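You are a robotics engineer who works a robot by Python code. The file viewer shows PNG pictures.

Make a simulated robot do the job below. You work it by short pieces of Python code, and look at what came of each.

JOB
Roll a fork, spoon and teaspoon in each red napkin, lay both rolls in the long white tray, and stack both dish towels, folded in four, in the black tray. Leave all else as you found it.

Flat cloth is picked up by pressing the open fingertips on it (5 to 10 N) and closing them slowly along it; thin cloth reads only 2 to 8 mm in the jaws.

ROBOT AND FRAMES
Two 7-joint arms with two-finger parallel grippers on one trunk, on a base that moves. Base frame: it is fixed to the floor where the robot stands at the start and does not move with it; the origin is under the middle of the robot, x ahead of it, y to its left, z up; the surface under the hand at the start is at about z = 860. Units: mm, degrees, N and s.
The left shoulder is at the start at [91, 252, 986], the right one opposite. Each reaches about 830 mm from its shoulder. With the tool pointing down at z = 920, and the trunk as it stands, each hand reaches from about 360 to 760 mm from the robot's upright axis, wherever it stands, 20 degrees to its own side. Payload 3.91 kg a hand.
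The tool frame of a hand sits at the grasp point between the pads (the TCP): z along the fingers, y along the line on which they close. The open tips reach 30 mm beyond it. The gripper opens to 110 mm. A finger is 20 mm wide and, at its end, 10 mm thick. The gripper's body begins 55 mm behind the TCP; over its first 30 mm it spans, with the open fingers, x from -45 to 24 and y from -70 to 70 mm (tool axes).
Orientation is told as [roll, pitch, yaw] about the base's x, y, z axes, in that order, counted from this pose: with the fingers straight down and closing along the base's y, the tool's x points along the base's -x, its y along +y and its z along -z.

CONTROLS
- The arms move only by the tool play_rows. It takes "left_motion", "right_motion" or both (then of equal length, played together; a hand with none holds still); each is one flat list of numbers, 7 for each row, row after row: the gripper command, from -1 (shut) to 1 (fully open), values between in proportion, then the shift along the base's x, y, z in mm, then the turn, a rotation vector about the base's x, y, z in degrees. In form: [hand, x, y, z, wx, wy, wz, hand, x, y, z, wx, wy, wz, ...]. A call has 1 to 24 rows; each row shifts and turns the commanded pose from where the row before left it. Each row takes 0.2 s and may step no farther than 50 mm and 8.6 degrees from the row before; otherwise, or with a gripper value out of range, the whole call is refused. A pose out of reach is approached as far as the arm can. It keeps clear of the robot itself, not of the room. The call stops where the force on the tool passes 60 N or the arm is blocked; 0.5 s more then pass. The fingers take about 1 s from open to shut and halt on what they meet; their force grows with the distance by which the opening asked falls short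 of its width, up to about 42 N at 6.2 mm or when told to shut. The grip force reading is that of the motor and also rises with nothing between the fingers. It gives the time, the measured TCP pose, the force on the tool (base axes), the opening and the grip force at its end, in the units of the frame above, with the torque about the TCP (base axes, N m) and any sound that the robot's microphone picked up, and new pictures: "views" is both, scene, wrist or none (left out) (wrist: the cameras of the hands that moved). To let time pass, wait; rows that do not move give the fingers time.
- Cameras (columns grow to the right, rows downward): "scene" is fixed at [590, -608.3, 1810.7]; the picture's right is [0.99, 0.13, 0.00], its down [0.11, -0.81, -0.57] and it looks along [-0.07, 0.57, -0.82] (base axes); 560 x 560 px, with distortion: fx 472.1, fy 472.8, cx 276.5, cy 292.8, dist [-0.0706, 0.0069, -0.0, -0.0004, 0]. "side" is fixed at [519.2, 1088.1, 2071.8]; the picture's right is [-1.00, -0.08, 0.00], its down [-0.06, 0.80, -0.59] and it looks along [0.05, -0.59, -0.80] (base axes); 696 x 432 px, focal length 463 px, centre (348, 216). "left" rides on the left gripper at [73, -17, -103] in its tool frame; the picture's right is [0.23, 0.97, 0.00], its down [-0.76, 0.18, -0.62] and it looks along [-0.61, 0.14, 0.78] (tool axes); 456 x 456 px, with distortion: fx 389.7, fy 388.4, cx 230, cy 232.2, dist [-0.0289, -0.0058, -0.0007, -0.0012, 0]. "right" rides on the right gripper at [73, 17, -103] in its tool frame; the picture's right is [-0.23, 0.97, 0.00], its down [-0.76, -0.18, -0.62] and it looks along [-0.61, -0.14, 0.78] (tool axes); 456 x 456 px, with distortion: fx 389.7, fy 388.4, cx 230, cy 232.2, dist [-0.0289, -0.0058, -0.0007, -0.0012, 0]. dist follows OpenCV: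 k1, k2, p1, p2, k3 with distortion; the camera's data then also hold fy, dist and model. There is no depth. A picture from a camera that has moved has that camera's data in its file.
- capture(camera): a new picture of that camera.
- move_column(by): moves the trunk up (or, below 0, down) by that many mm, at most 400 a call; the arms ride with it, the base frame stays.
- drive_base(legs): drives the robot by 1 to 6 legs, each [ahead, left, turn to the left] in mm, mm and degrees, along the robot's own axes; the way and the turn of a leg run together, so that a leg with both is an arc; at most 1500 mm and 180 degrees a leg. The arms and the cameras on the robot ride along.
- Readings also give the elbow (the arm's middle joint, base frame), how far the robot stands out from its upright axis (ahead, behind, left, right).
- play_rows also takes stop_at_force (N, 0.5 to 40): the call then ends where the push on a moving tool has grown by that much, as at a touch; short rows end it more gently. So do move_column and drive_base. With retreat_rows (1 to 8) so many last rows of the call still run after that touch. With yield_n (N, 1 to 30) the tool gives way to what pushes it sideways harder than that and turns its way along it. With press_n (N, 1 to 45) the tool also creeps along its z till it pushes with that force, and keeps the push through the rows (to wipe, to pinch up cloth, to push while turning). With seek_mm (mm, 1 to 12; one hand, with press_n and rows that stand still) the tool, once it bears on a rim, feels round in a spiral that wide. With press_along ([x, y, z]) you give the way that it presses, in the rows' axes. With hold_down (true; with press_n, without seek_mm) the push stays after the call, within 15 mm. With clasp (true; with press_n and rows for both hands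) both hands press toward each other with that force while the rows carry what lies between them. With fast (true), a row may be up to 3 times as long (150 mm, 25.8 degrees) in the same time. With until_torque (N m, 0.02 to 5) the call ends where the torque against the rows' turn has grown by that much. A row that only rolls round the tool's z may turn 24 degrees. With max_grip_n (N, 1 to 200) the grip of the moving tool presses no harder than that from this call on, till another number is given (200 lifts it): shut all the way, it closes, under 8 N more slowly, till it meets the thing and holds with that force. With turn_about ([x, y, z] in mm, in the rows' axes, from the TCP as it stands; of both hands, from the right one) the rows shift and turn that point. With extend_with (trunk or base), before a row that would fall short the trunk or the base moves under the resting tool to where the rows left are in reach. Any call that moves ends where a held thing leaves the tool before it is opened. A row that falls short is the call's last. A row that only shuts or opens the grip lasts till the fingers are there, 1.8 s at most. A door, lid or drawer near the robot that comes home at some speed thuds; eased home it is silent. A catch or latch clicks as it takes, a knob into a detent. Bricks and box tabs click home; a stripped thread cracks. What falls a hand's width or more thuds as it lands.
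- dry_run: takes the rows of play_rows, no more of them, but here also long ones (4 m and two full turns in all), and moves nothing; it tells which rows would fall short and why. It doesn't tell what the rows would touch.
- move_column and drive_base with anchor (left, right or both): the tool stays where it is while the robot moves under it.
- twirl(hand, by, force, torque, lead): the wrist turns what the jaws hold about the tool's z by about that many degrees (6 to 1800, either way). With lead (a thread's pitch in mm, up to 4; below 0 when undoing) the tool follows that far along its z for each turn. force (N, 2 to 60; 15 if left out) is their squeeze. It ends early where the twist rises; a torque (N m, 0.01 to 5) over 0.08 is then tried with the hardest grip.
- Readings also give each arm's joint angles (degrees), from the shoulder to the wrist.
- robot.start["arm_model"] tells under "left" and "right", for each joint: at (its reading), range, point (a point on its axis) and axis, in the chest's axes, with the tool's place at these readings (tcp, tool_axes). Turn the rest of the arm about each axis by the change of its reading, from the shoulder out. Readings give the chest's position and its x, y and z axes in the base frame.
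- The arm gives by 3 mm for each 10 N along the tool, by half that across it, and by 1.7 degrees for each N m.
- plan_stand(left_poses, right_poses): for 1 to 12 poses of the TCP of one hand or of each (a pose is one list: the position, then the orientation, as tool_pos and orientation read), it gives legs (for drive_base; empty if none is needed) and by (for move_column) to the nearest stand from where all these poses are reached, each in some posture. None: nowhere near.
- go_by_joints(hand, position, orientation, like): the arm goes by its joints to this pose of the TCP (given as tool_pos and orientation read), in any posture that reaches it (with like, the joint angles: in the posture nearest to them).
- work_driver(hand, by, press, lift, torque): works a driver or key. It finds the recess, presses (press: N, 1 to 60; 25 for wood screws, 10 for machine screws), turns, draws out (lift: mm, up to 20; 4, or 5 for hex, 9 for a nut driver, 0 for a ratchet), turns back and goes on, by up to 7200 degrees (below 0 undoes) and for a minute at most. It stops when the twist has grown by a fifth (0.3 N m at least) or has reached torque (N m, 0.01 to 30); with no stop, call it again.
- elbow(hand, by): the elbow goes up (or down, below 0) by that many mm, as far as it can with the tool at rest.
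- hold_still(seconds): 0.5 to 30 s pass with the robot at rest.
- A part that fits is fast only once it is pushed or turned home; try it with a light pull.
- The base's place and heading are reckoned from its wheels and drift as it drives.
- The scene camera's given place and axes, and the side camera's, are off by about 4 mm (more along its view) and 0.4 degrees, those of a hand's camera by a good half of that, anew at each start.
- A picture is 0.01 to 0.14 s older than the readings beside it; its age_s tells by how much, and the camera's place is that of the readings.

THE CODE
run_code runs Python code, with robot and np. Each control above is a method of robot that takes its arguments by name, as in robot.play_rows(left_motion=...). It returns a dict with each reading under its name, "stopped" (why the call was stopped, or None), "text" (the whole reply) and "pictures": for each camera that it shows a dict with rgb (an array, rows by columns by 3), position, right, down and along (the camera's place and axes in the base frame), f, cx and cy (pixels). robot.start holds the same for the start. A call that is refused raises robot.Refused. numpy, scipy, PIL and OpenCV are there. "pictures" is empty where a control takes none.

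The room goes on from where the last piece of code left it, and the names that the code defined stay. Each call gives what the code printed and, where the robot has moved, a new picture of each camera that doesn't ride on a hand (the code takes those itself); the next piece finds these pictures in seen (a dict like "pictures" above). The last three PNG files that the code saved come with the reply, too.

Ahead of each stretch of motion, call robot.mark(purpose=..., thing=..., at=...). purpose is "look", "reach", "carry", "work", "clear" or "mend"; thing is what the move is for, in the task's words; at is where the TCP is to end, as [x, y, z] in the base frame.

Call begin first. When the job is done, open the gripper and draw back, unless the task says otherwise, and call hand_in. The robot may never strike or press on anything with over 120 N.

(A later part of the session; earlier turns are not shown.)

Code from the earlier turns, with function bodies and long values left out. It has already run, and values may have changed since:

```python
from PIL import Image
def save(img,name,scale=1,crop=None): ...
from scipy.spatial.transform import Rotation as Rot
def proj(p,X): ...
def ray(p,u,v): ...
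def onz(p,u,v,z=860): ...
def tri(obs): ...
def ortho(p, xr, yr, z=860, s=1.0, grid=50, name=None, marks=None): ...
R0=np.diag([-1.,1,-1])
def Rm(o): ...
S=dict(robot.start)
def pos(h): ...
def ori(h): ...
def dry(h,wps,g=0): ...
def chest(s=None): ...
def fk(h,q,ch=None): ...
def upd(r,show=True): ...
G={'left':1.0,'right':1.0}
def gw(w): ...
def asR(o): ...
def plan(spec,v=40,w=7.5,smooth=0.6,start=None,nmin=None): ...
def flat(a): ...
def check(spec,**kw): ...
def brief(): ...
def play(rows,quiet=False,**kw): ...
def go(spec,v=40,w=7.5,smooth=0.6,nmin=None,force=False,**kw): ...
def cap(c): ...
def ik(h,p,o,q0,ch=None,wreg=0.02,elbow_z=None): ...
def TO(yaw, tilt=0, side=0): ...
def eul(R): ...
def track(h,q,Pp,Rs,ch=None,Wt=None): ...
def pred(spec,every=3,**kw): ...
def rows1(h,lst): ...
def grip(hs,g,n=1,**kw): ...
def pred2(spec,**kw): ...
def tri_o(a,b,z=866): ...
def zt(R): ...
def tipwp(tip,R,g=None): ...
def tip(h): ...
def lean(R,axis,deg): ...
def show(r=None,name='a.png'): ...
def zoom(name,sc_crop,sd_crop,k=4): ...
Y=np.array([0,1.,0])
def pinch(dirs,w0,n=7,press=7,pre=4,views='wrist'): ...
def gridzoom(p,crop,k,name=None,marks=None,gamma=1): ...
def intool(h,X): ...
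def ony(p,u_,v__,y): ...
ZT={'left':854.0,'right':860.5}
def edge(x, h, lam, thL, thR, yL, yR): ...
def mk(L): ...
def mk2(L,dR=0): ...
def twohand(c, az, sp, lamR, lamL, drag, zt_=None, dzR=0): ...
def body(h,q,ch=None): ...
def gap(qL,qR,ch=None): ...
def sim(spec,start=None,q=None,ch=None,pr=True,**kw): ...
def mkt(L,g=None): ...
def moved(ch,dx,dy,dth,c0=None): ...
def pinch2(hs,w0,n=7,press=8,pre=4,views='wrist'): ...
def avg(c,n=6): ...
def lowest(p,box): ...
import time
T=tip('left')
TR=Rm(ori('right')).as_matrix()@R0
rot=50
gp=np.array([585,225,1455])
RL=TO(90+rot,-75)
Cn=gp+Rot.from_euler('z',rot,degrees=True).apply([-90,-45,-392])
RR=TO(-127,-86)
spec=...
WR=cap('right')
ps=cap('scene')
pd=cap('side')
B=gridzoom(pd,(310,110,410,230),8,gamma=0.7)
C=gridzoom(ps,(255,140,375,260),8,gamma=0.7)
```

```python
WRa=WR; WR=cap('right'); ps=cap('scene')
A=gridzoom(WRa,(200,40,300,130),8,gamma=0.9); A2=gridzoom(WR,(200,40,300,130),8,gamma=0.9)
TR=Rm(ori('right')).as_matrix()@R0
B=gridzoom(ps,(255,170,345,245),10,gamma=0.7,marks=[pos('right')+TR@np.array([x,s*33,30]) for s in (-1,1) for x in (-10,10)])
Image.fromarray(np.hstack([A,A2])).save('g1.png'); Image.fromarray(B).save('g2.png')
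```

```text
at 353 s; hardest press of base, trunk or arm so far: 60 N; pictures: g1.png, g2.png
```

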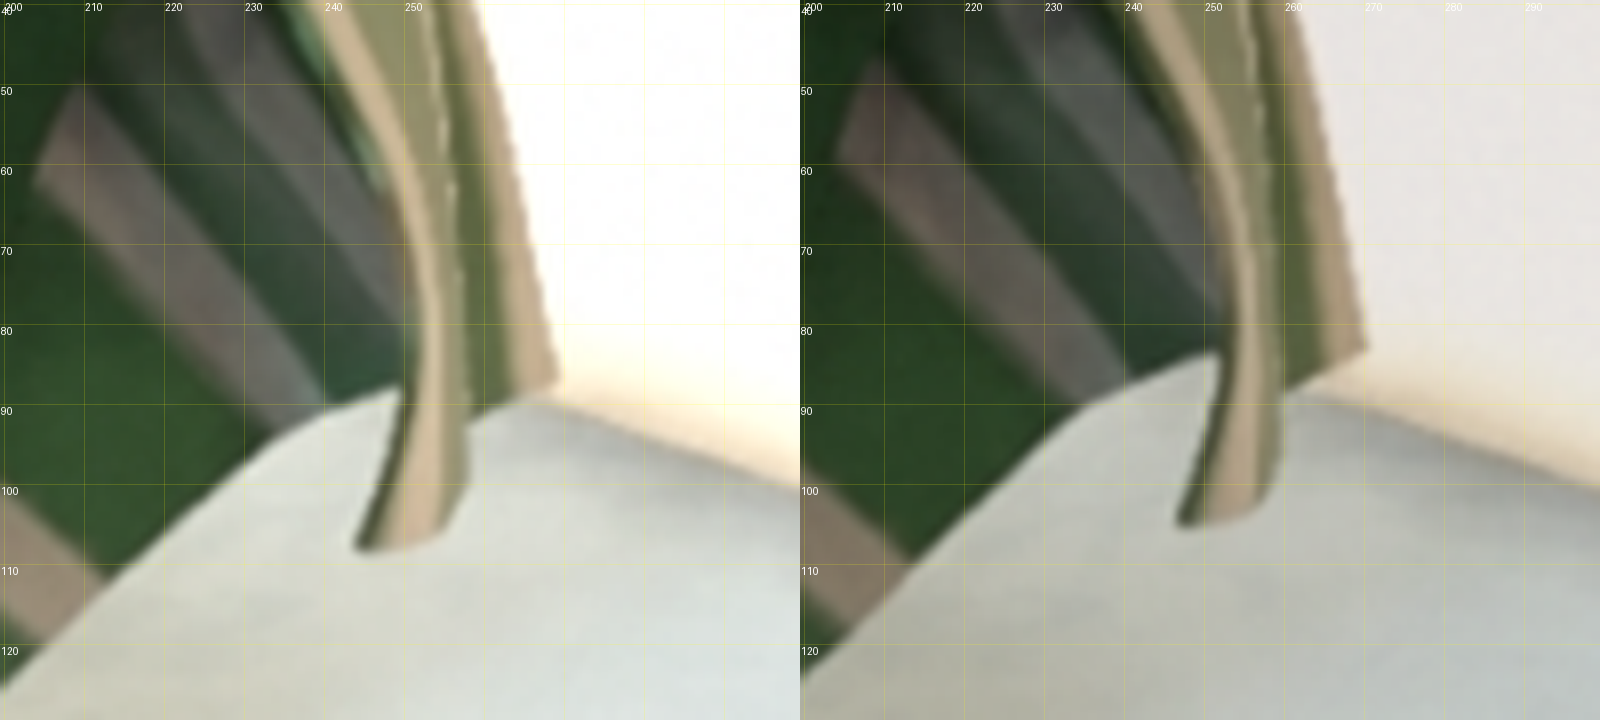

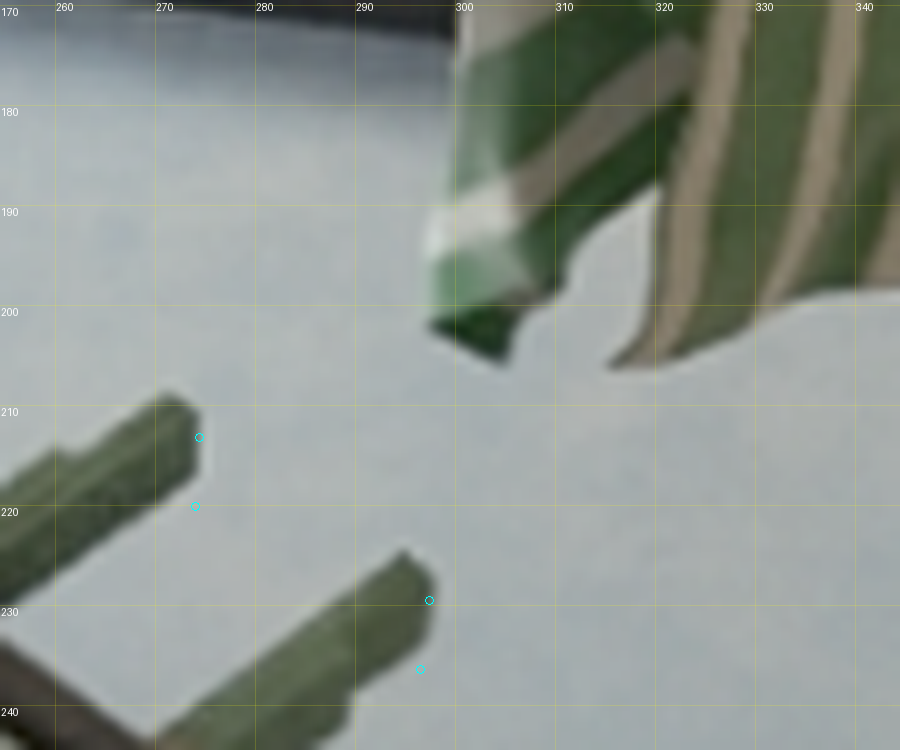

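```python
C,e=tri([(WR,246.5,105),(ps,316.3,209.3)]); c=intool('right',C); print(C,e,c,np.linalg.norm(C-tip('left')))
WR0=WR
p=pos('right')+TR@(c-np.array([-14,-3,8]))
r=go({'right':[(p,Rm(ori('right')),gw(46))]},v=25,views='wrist')
WR=r['pictures']['right']; gridzoom(WR,(80,0,400,320),3.2,'g1.png',gamma=0.8)
ps=cap('scene'); gridzoom(ps,(270,160,360,235),10,'g2.png',gamma=0.7);
```

```text
[ 579.6959908   141.53074626 1065.63294766] [0.017318594161930198, 0.017318594161890168] [-10.2   6.  123.3] 398.8453492011601
t=354.4 stop=None
 left: p[562.7, 243.5, 1464.0] o[0.4, 74.9, 140.6] F[0.2, 0.2, 0.8] w=2.0 gf=42.2 q[158.2, 55.2, -77.7, 102.6, -78.5, 58.1, 25.3] el[309.9, 566.1, 1311.1]
 right: p[577.7, 134.9, 1080.5] o[-0.7, 85.7, -127.4] F[0.0, -1.1, -0.6] w=45.8 gf=0.0 q[132.5, 19.8, -120.9, 119.8, -22.6, -45.2, -51.7] el[449.0, -287.0, 1244.2]
at 355 s; hardest press of base, trunk or arm so far: 60 N; pictures: scene, side, g1.png, g2.png
```

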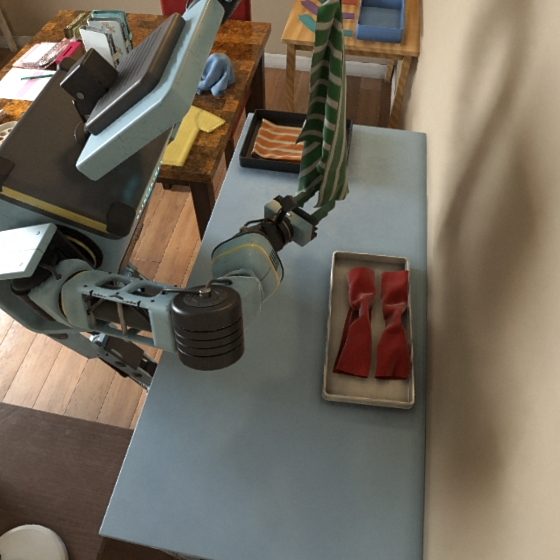

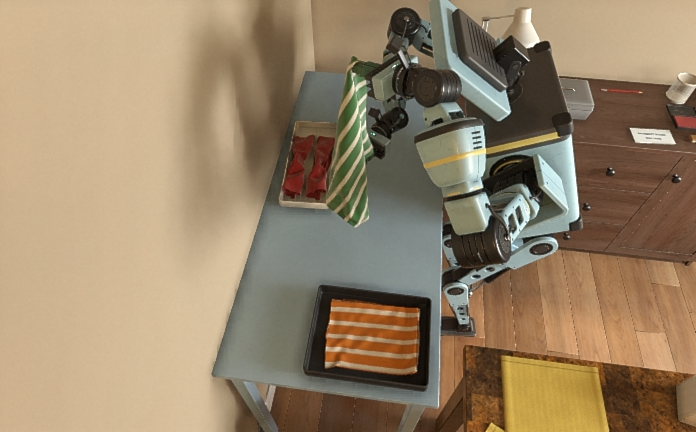

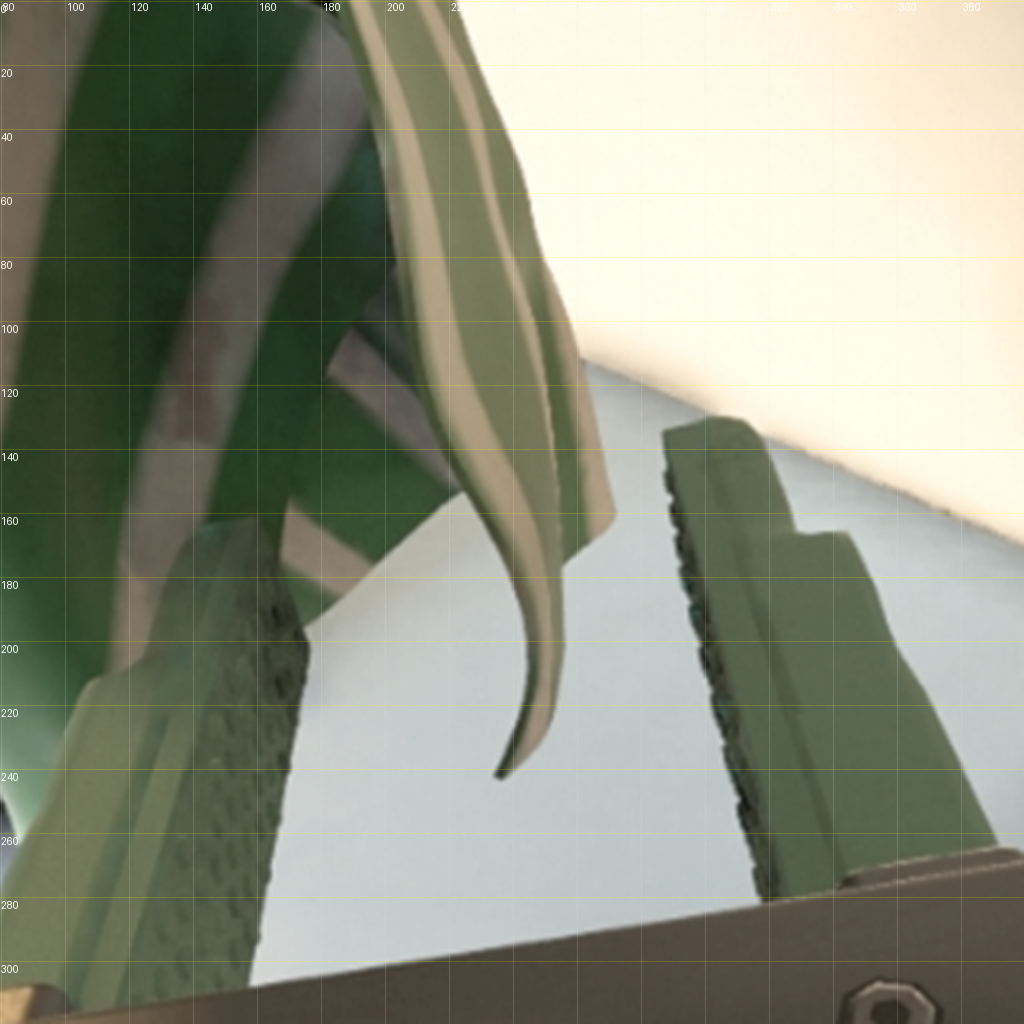

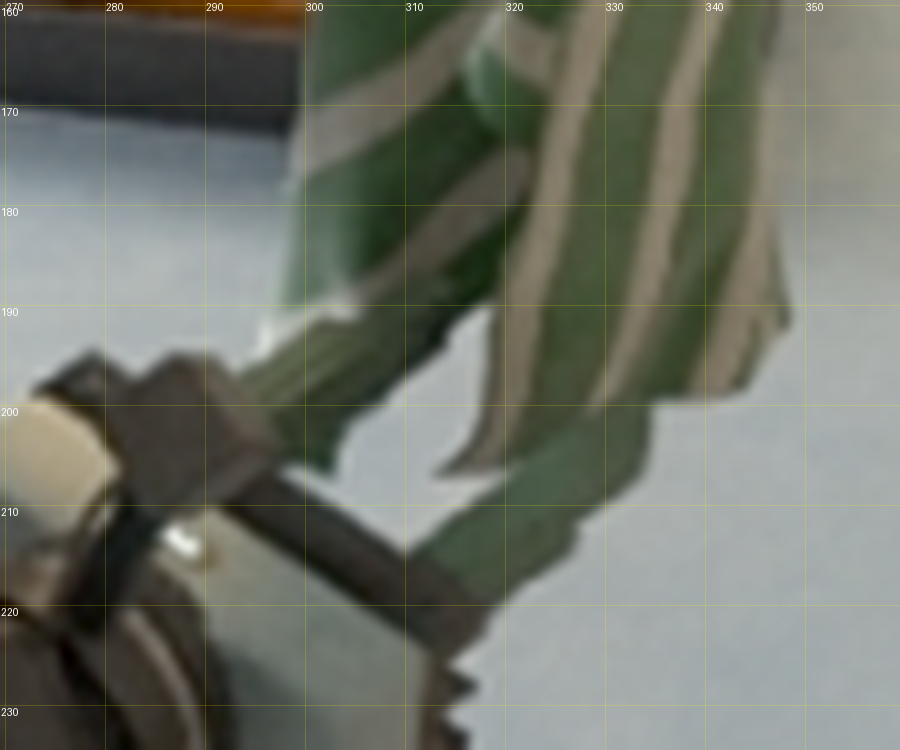

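```python
C,e=tri([(WR,235,243),(ps,314.3,210)]); print(intool('right',C),e)
robot.mark(purpose='reach',thing='second corner of the green dish towel: close on it',at=[578,135,1080])
r=play(rows1('right',[[gw(28),0,0,0],[gw(14),0,0,0],[-1,0,0,0],[-1,0,0,0],[-1,0,0,0]]),views='wrist')
gridzoom(r['pictures']['right'],(80,0,400,320),2.5,'g1.png',gamma=0.8)
spec={'left':[tipwp((555,270,1410),TO(120,-62),-1),tipwp((535,305,1330),TO(100,-42),-1),tipwp((530,325,1250),TO(90,-25),-1)],
      'right':[tipwp((560,80,1140),TO(-112,-72),-1),tipwp((535,0,1210),TO(-97,-50),-1),tipwp((530,-45,1255),TO(-90,-30),-1)]}
sim(spec,v=28,w=5.5); pred2(spec,v=28,w=5.5); print(check(spec,v=28,w=5.5))
```

```text
[-11.2  -1.8  -0.3] [0.00932322791906344, 0.009323227919119615]
{'left_mean force': [-0.04, 0.38, 0.8], 'right_mean force': [-0.17, -1.11, -0.45]}
t=356.6 stop=None
 left: p[562.7, 243.2, 1463.5] o[0.5, 74.9, 140.7] F[-0.1, 0.5, 0.9] w=2.0 gf=41.4 q[158.1, 55.2, -77.7, 102.7, -78.6, 58.1, 25.4] el[309.9, 566.1, 1311.1]
 right: p[577.7, 134.5, 1080.1] o[-0.6, 85.7, -127.3] F[-0.1, -1.2, -0.4] w=2.0 gf=41.8 q[132.5, 19.8, -121.0, 119.8, -22.6, -45.2, -51.7] el[449.0, -287.0, 1244.2]
  left margins [ 12.  78.  69.  41.  86.   9. 135.] end [143.  57. -77.  92. -51. 106. -37.] el [ 336.  572. 1264.] minelz 1264 err 0.2
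  right margins [  0.  43.  22.  20. 138.  40. 120.] end [ 170.   35. -118.   93.  -26.   75.  -44.] el [ 311. -364. 1389.] minelz 1244 err 2.9
  gap min 290 end 305 rows 14
left az 55 60 lamp 739 minelz 1264 margins [ 12.  78.  69.  41.  86.   9. 135.] end [143.  57. -77.  92. -51. 106. -37.] [ 336.  572. 1264.] maxerr 0.2
right az -51 -17 lamp 207 minelz 1244 margins [  0.  43.  22.  20. 138.  40. 120.] end [ 170.   35. -118.   93.  -26.   75.  -44.] [ 311. -364. 1389.] maxerr 2.9
every row is in reach
at 357 s; hardest press of base, trunk or arm so far: 60 N; pictures: scene, side, g1.png
```

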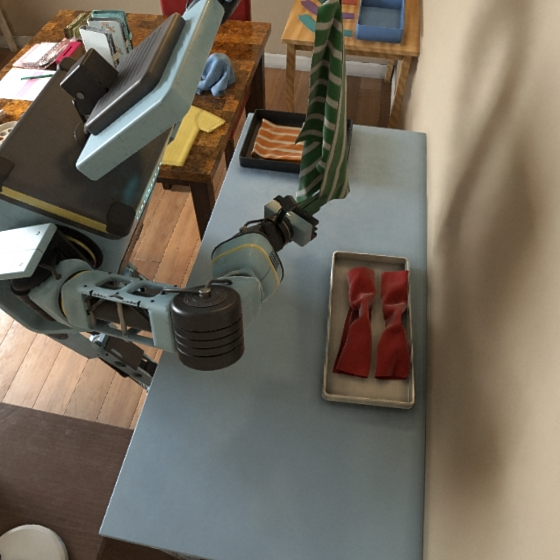

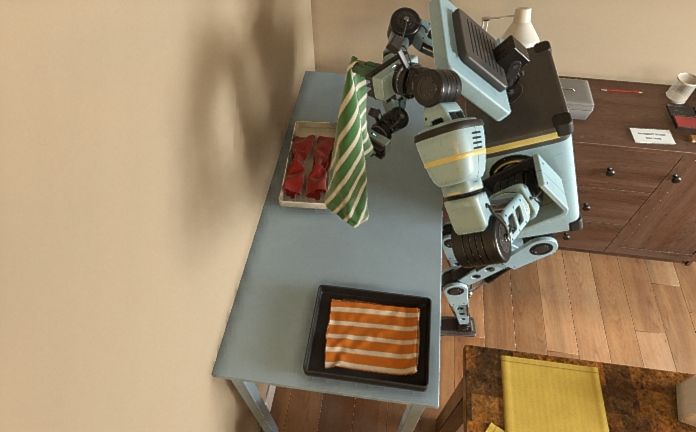

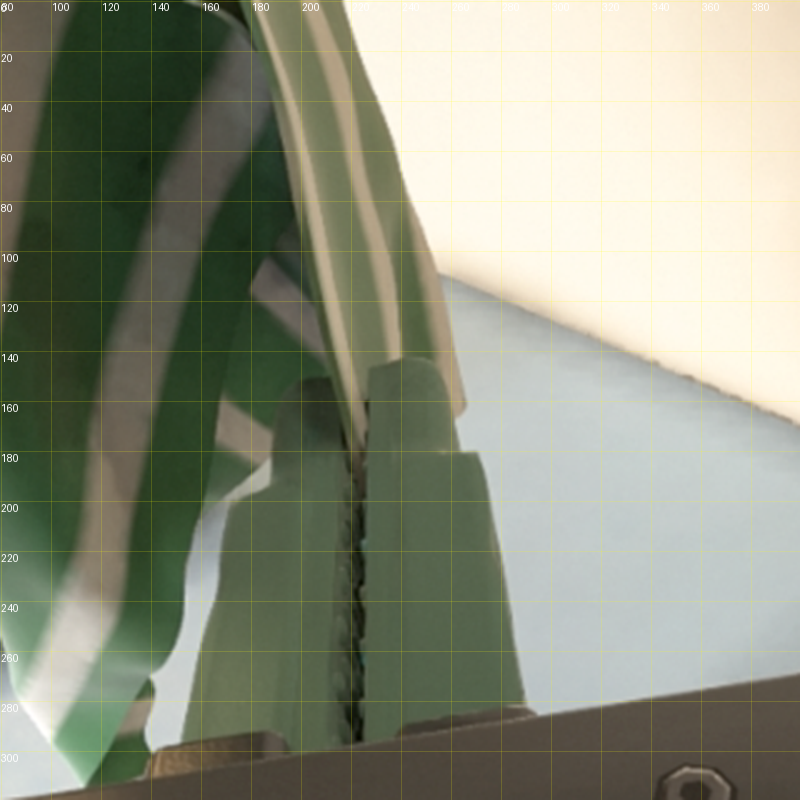

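```python
robot.mark(purpose='work',thing='green dish towel: spread it between both hands',at=[530,140,1280])
r=go(spec,v=28,w=5.5)
WL,WR=show(); a,b=zoom('z.png',(150,0,400,330),(290,0,480,300),k=3)
```

```text
t=359.9 stop=None
 left: p[530.5, 338.1, 1277.2] o[-0.2, 25.1, 89.8] F[-0.6, -0.1, -0.8] w=2.0 gf=42.0 q[141.3, 57.1, -76.0, 92.6, -52.3, 106.0, -37.1] el[336.8, 572.0, 1263.8]
 right: p[530.2, -60.1, 1280.9] o[0.0, 30.2, -90.1] F[-0.3, -1.1, -0.1] w=2.0 gf=41.9 q[159.4, 38.2, -103.6, 93.3, -36.3, 78.7, -36.0] el[335.9, -379.1, 1357.0]
at 361 s; hardest press of base, trunk or arm so far: 60 N; pictures: scene, side, a.png, z.png
```

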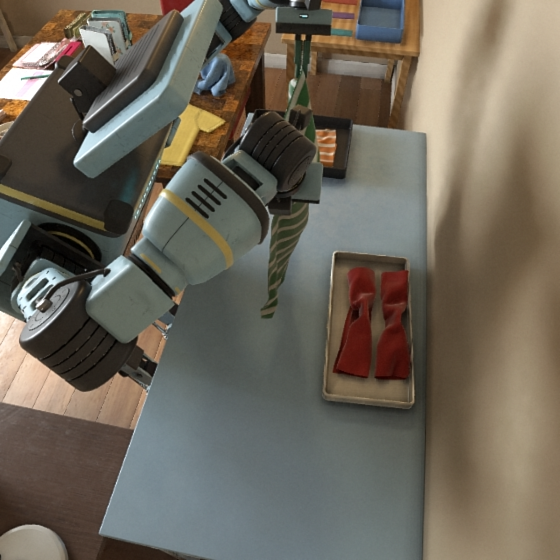

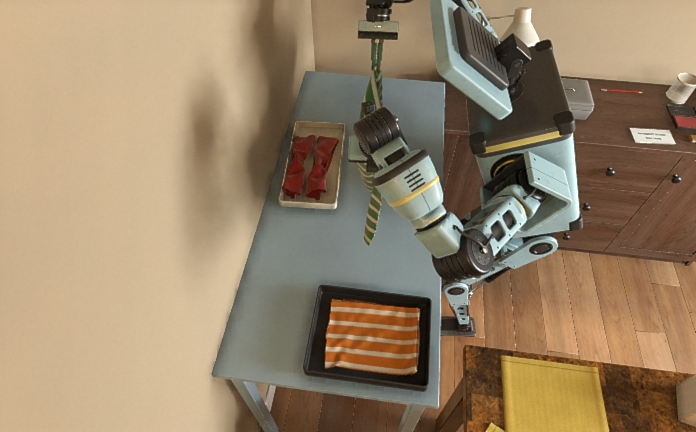

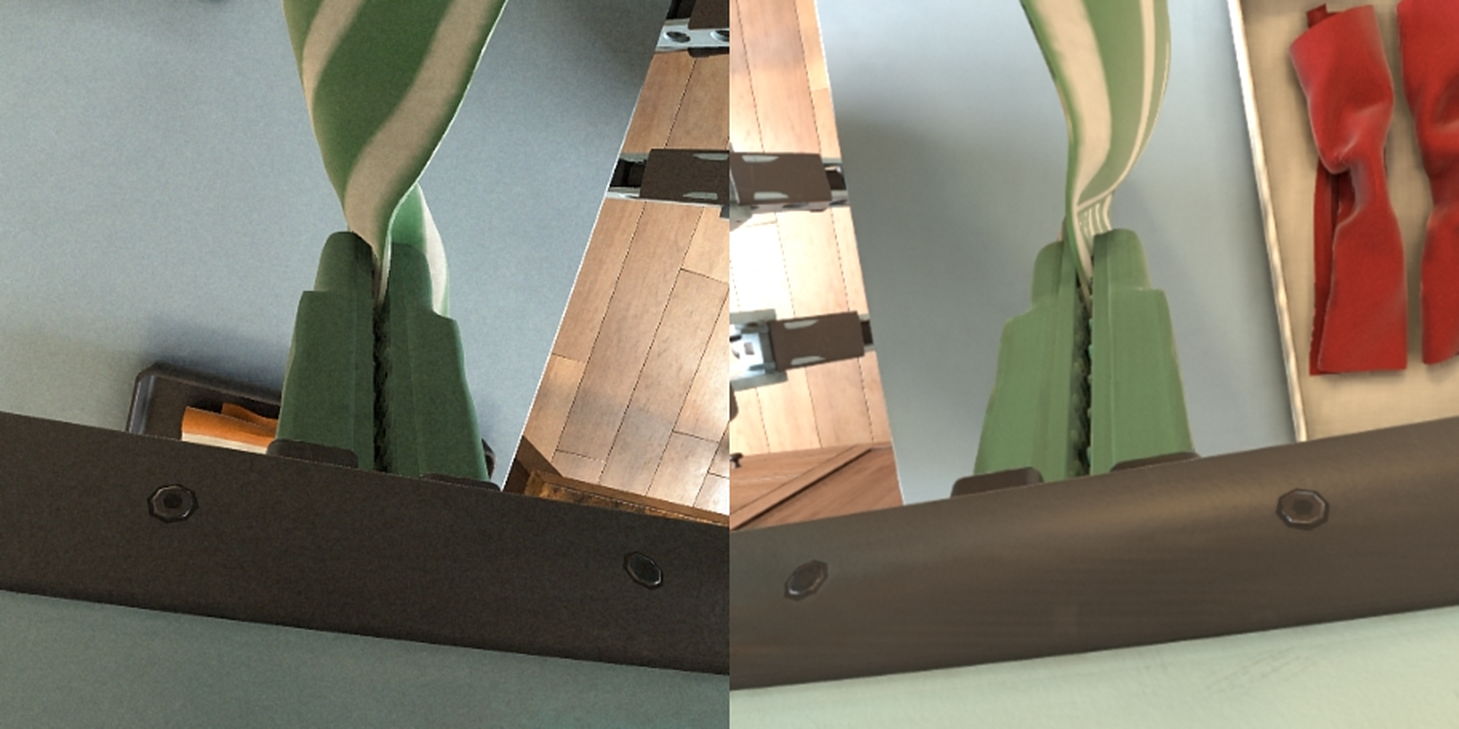

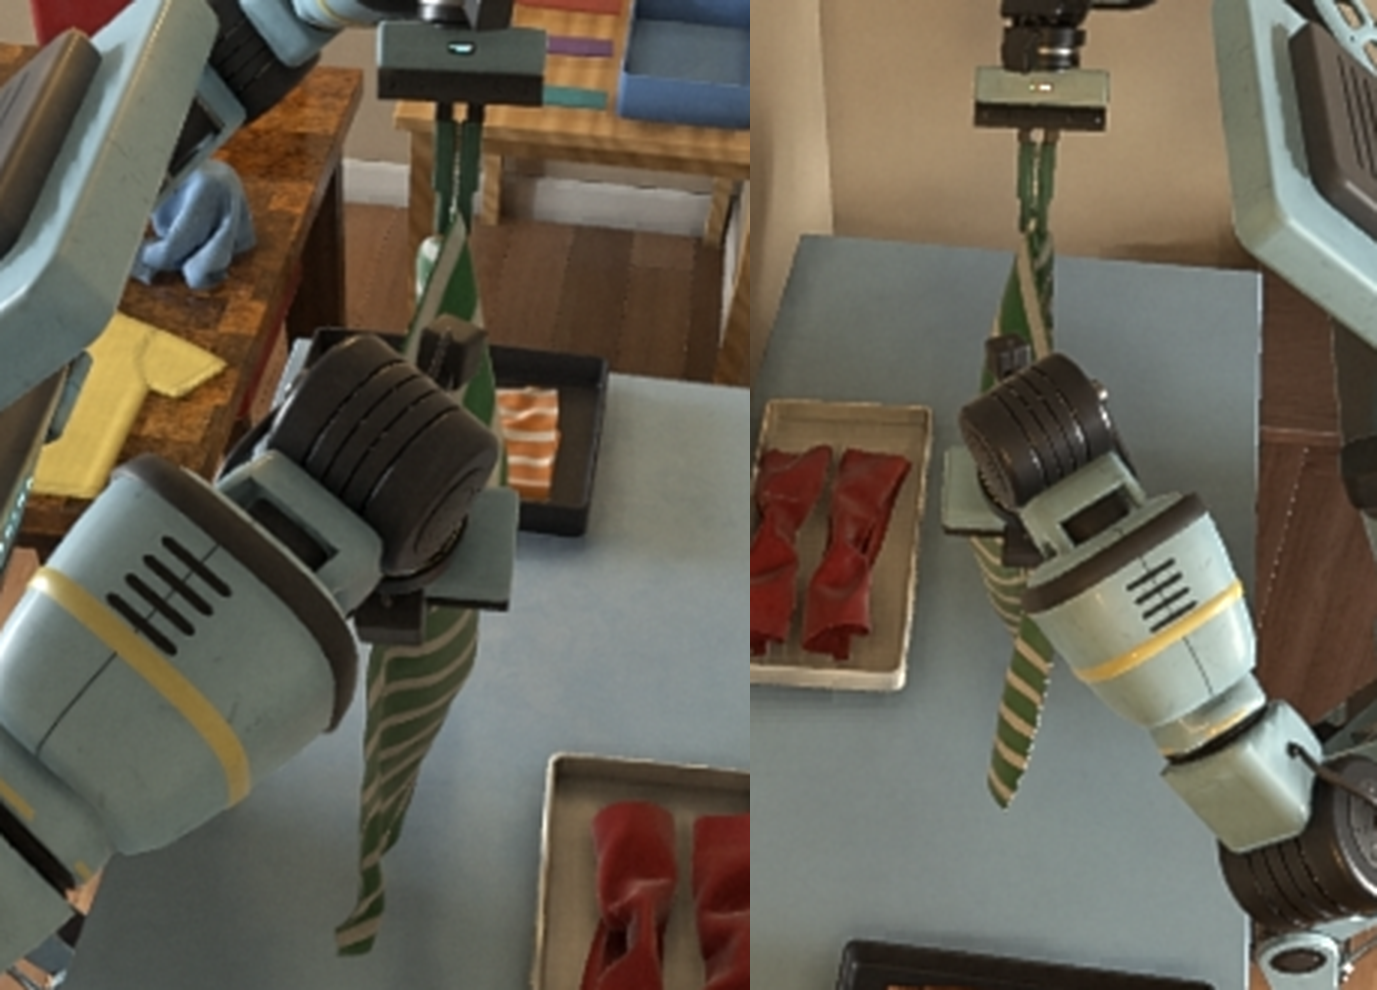

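```python
F0={h:np.array(S[h+'_wrist_force']) for h in G}
r=play({'left':np.array([[-1,0,4,0,0,0,0]]*9,float),'right':np.array([[-1,0,-4,0,0,0,0]]*9,float)},stop_at_force=2.2,views='wrist')
print({h:(np.array(S[h+'_wrist_force'])-F0[h]).round(1) for h in G})
WL,WR=show(r); a,b=zoom('z.png',(200,0,380,350),(320,0,440,300),k=3)
```

```text
{'stopped in row 9 (left hand)': "the force on the tool changed by as much as was asked; the commanded pose now lies on the row's line, as far along as the tool got"}
t=366.1 stop=stopped in row 9 (left hand): the force on the tool changed by as much as was asked; the commanded pose now lies on the row's line, as far along as the tool got
 left: p[530.4, 370.7, 1277.3] o[0.1, 25.0, 90.1] F[-0.6, -2.3, -0.9] w=2.0 gf=42.0 q[141.2, 59.7, -75.7, 90.2, -52.9, 109.2, -40.8] el[327.0, 582.1, 1257.9]
 right: p[529.9, -93.2, 1280.7] o[0.0, 30.3, -90.1] F[-0.3, 0.7, 0.3] w=2.0 gf=41.9 q[151.1, 43.3, -91.8, 93.8, -43.1, 85.7, -33.2] el[344.1, -402.1, 1321.0]
{'left': array([ 0. , -2.2, -0.1]), 'right': array([0. , 1.8, 0.4])}
at 367 s; hardest press of base, trunk or arm so far: 60 N; pictures: scene, side, a.png, z.png
```

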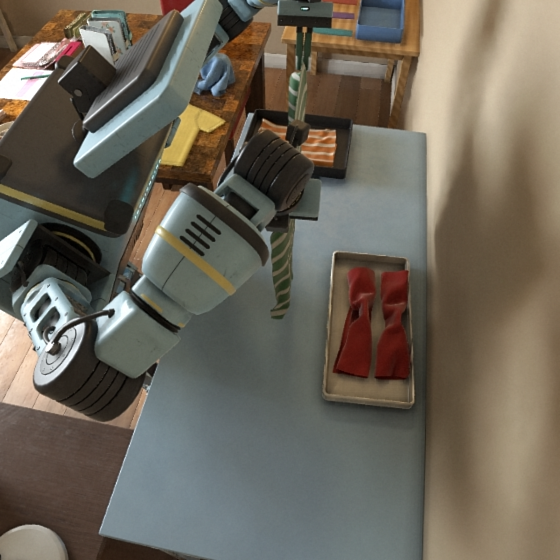

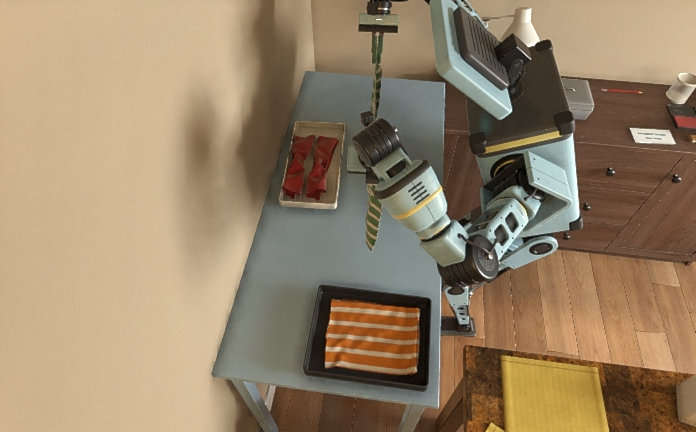

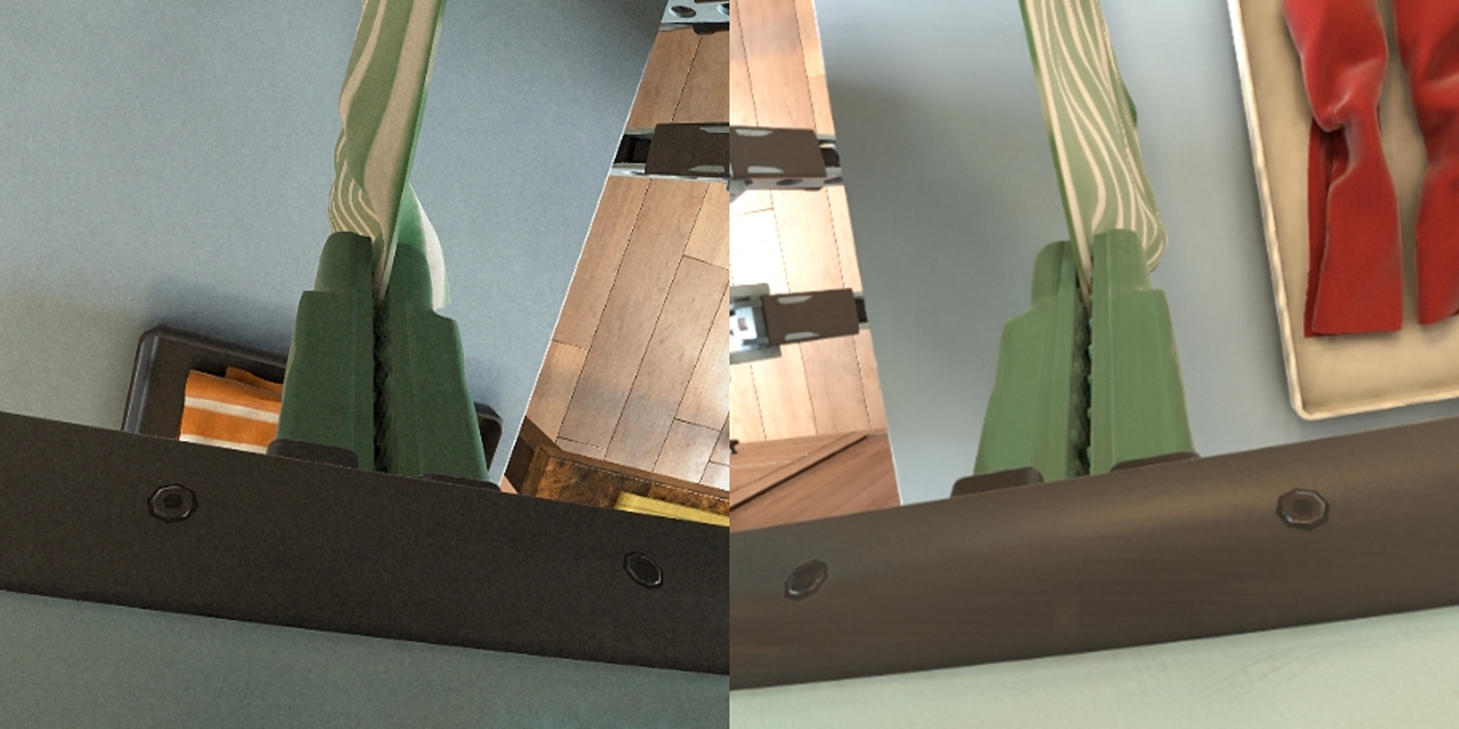

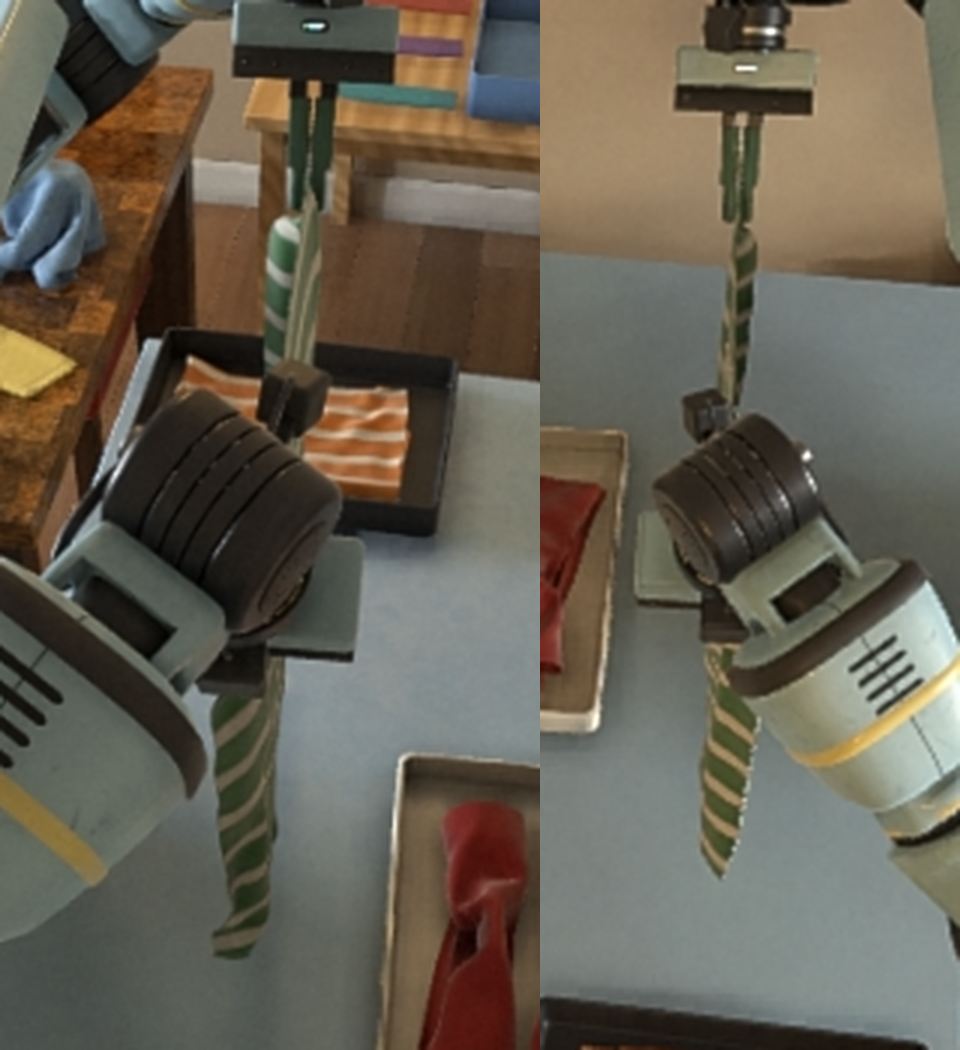

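```python
time.sleep(1.5)
ps=cap('scene'); pd=cap('side'); WL=cap('left'); WR=cap('right')
B=gridzoom(pd,(345,190,400,265),12,gamma=0.7); C=gridzoom(ps,(250,255,315,330),12,gamma=0.7); Image.fromarray(np.hstack([B,C])).save('g1.png')
A=gridzoom(WL,(170,0,310,220),4.5,gamma=0.7); D=gridzoom(WR,(160,0,300,220),4.5,gamma=0.7); Image.fromarray(np.hstack([A,D])).save('g2.png')
for y in (360,380,400): print('left corner',ony(pd,371,251,y).round(0))
for y in (-110,-90,-70): print('right corner',ony(ps,273,318.5,y).round(0))
```

```text
left corner [508. 360. 919.]
left corner [509. 380. 951.]
left corner [509. 400. 982.]
right corner [ 517. -110. 1000.]
right corner [514. -90. 967.]
right corner [511. -70. 935.]
at 367 s; hardest press of base, trunk or arm so far: 60 N; pictures: g1.png, g2.png
```

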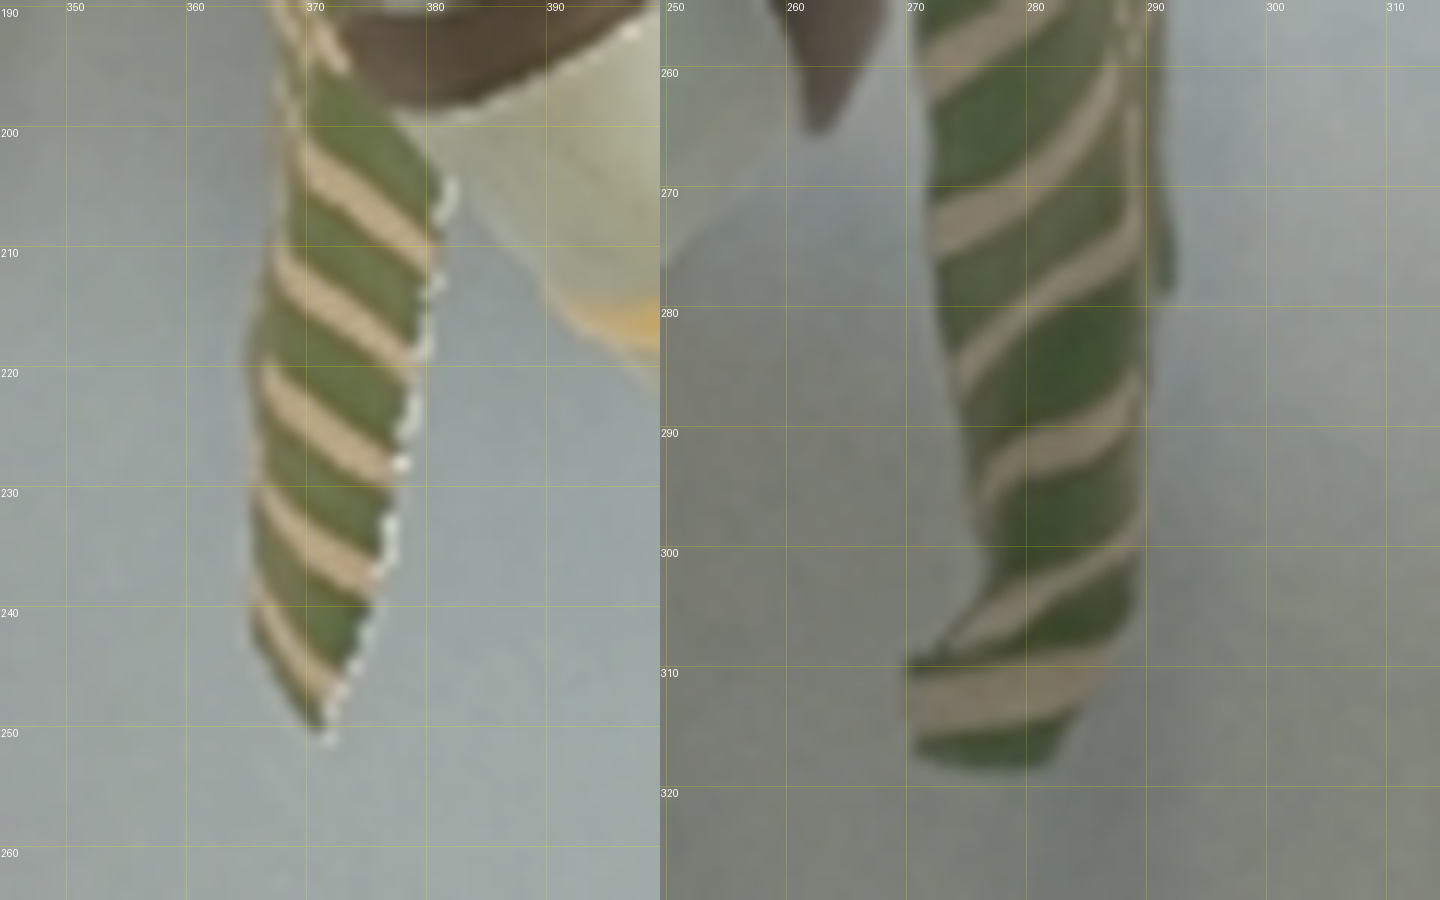

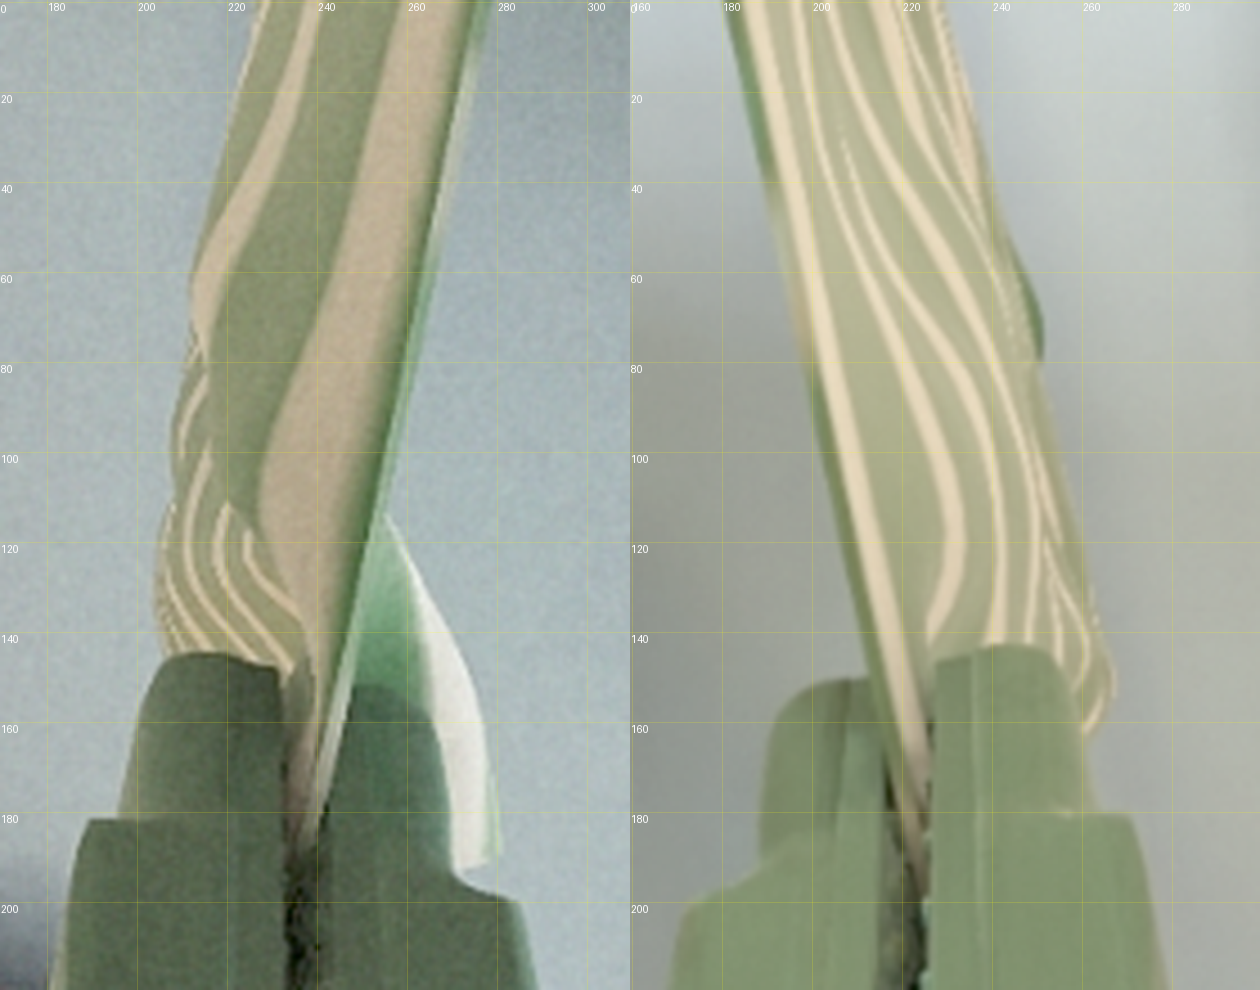

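```python
OFF=np.array([10,0,3.])
def hem(h): return pos(h)+Rm(ori(h)).as_matrix()@R0@OFF
print(hem('left'),hem('right'))
yL,yR=359.5,-83.0
def e3(x,h,lam,thL,thR,dx=0,dyL=0,dyR=0):
    RLw=lean(TO(90,-thL),Y,lam); RRw=lean(TO(-90,-thR),Y,lam)
    return {'left':(np.array([x,yL+dyL,ZT['left']+h])-RLw.as_matrix()@R0@OFF,RLw),'right':(np.array([x+dx,yR+dyR,ZT['right']+h])-RRw.as_matrix()@R0@OFF,RRw)}
def mk3(L,g=None):
    E=[e3(*a) for a in L]; return {h:[(e[h][0],e[h][1],g) for e in E] for h in G}
A=[(606,368,-5,18,18)]
B=[(590,345,-5,16,16),(548,312,-5,14,14),(482,250,0,10,10),(425,192,5,8,8),(386,148,12,6,6)]
C=[(430,140,22,6,6),(490,100,25,6,6),(535,55,25,6,6),(552,34,22,6,6)]
sim(mk3(A+B+C,-1),v=25); pred2(mk3(A+B+C,-1),v=25); print(check(mk3(A+B,-1),v=25)); print(check(mk3(A+B+C,-1),v=40))
```

```text
[ 530.41279489  360.36907587 1278.8072634 ] [ 529.91771079  -83.05247708 1283.15508959]
  left margins [ 29.  67.  48.   7.  89.   6. 121.] end [108.  54. -99.  92. -75.  90. -51.] el [ 376.  559. 1137.] minelz 1137 err 0.3
  right margins [ 19.  52.  32.  10.  99.  28. 133.] end [ 120.   29. -115.   89.  -61.   76.  -39.] el [ 440. -334. 1183.] minelz 1183 err 0.1
  gap min 275 end 275 rows 26
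left az 48 74 lamp 739 minelz 1137 margins [ 29.  67.  48.   7.  89.   6. 121.] end [108.  54. -99.  92. -75.  90. -51.] [ 376.  559. 1137.] maxerr 0.3
right az -46 -26 lamp 216 minelz 1183 margins [ 19.  52.  32.  10.  99.  28. 133.] end [ 120.   29. -115.   89.  -61.   76.  -39.] [ 440. -334. 1183.] maxerr 0.1
every row is in reach
every row is in reach
at 367 s; hardest press of base, trunk or arm so far: 60 N; pictures: scene, side
```

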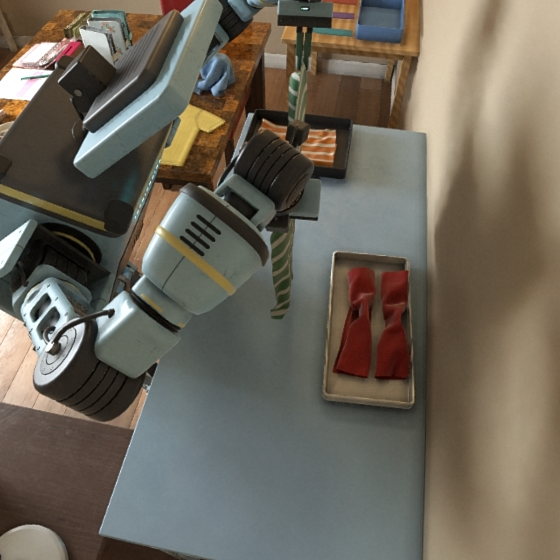

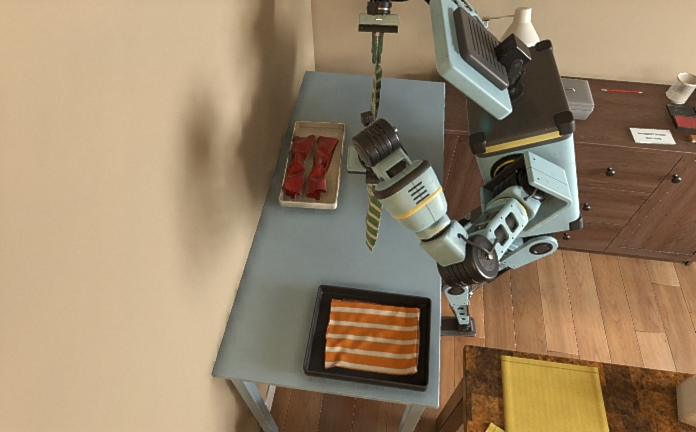

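```python
robot.mark(purpose='work',thing='green dish towel: first fold',at=[386,140,1005])
r=go(mk3(A,-1),v=12,w=3,quiet=True)
r=go(mk3(B[:3],-1),v=20,w=4,views='wrist')
WL,WR=show(r); ps=cap('scene'); pd=cap('side')
a=ortho(ps,(380,680),(-180,460),z=863,s=2); b=ortho(pd,(380,680),(-180,460),z=863,s=2); save(np.vstack([a,b]),'o1.png',1)
```

```text
t=371.8 stop=None
 left: p[481.9, 370.1, 1105.1] o[-0.3, 10.2, 89.9] F[-0.3, -2.8, -0.9] w=2.0 gf=42.0 q[128.8, 72.9, -82.2, 121.7, -68.4, 97.7, -36.1] el[280.1, 619.1, 1198.9]
 right: p[482.2, -93.0, 1111.9] o[0.1, 10.0, -90.5] F[0.1, 2.3, 0.7] w=2.0 gf=41.9 q[147.1, 44.2, -103.3, 119.6, -61.6, 78.2, -19.2] el[354.0, -407.0, 1297.9]
at 373 s; hardest press of base, trunk or arm so far: 60 N; pictures: scene, side, a.png, o1.png
```

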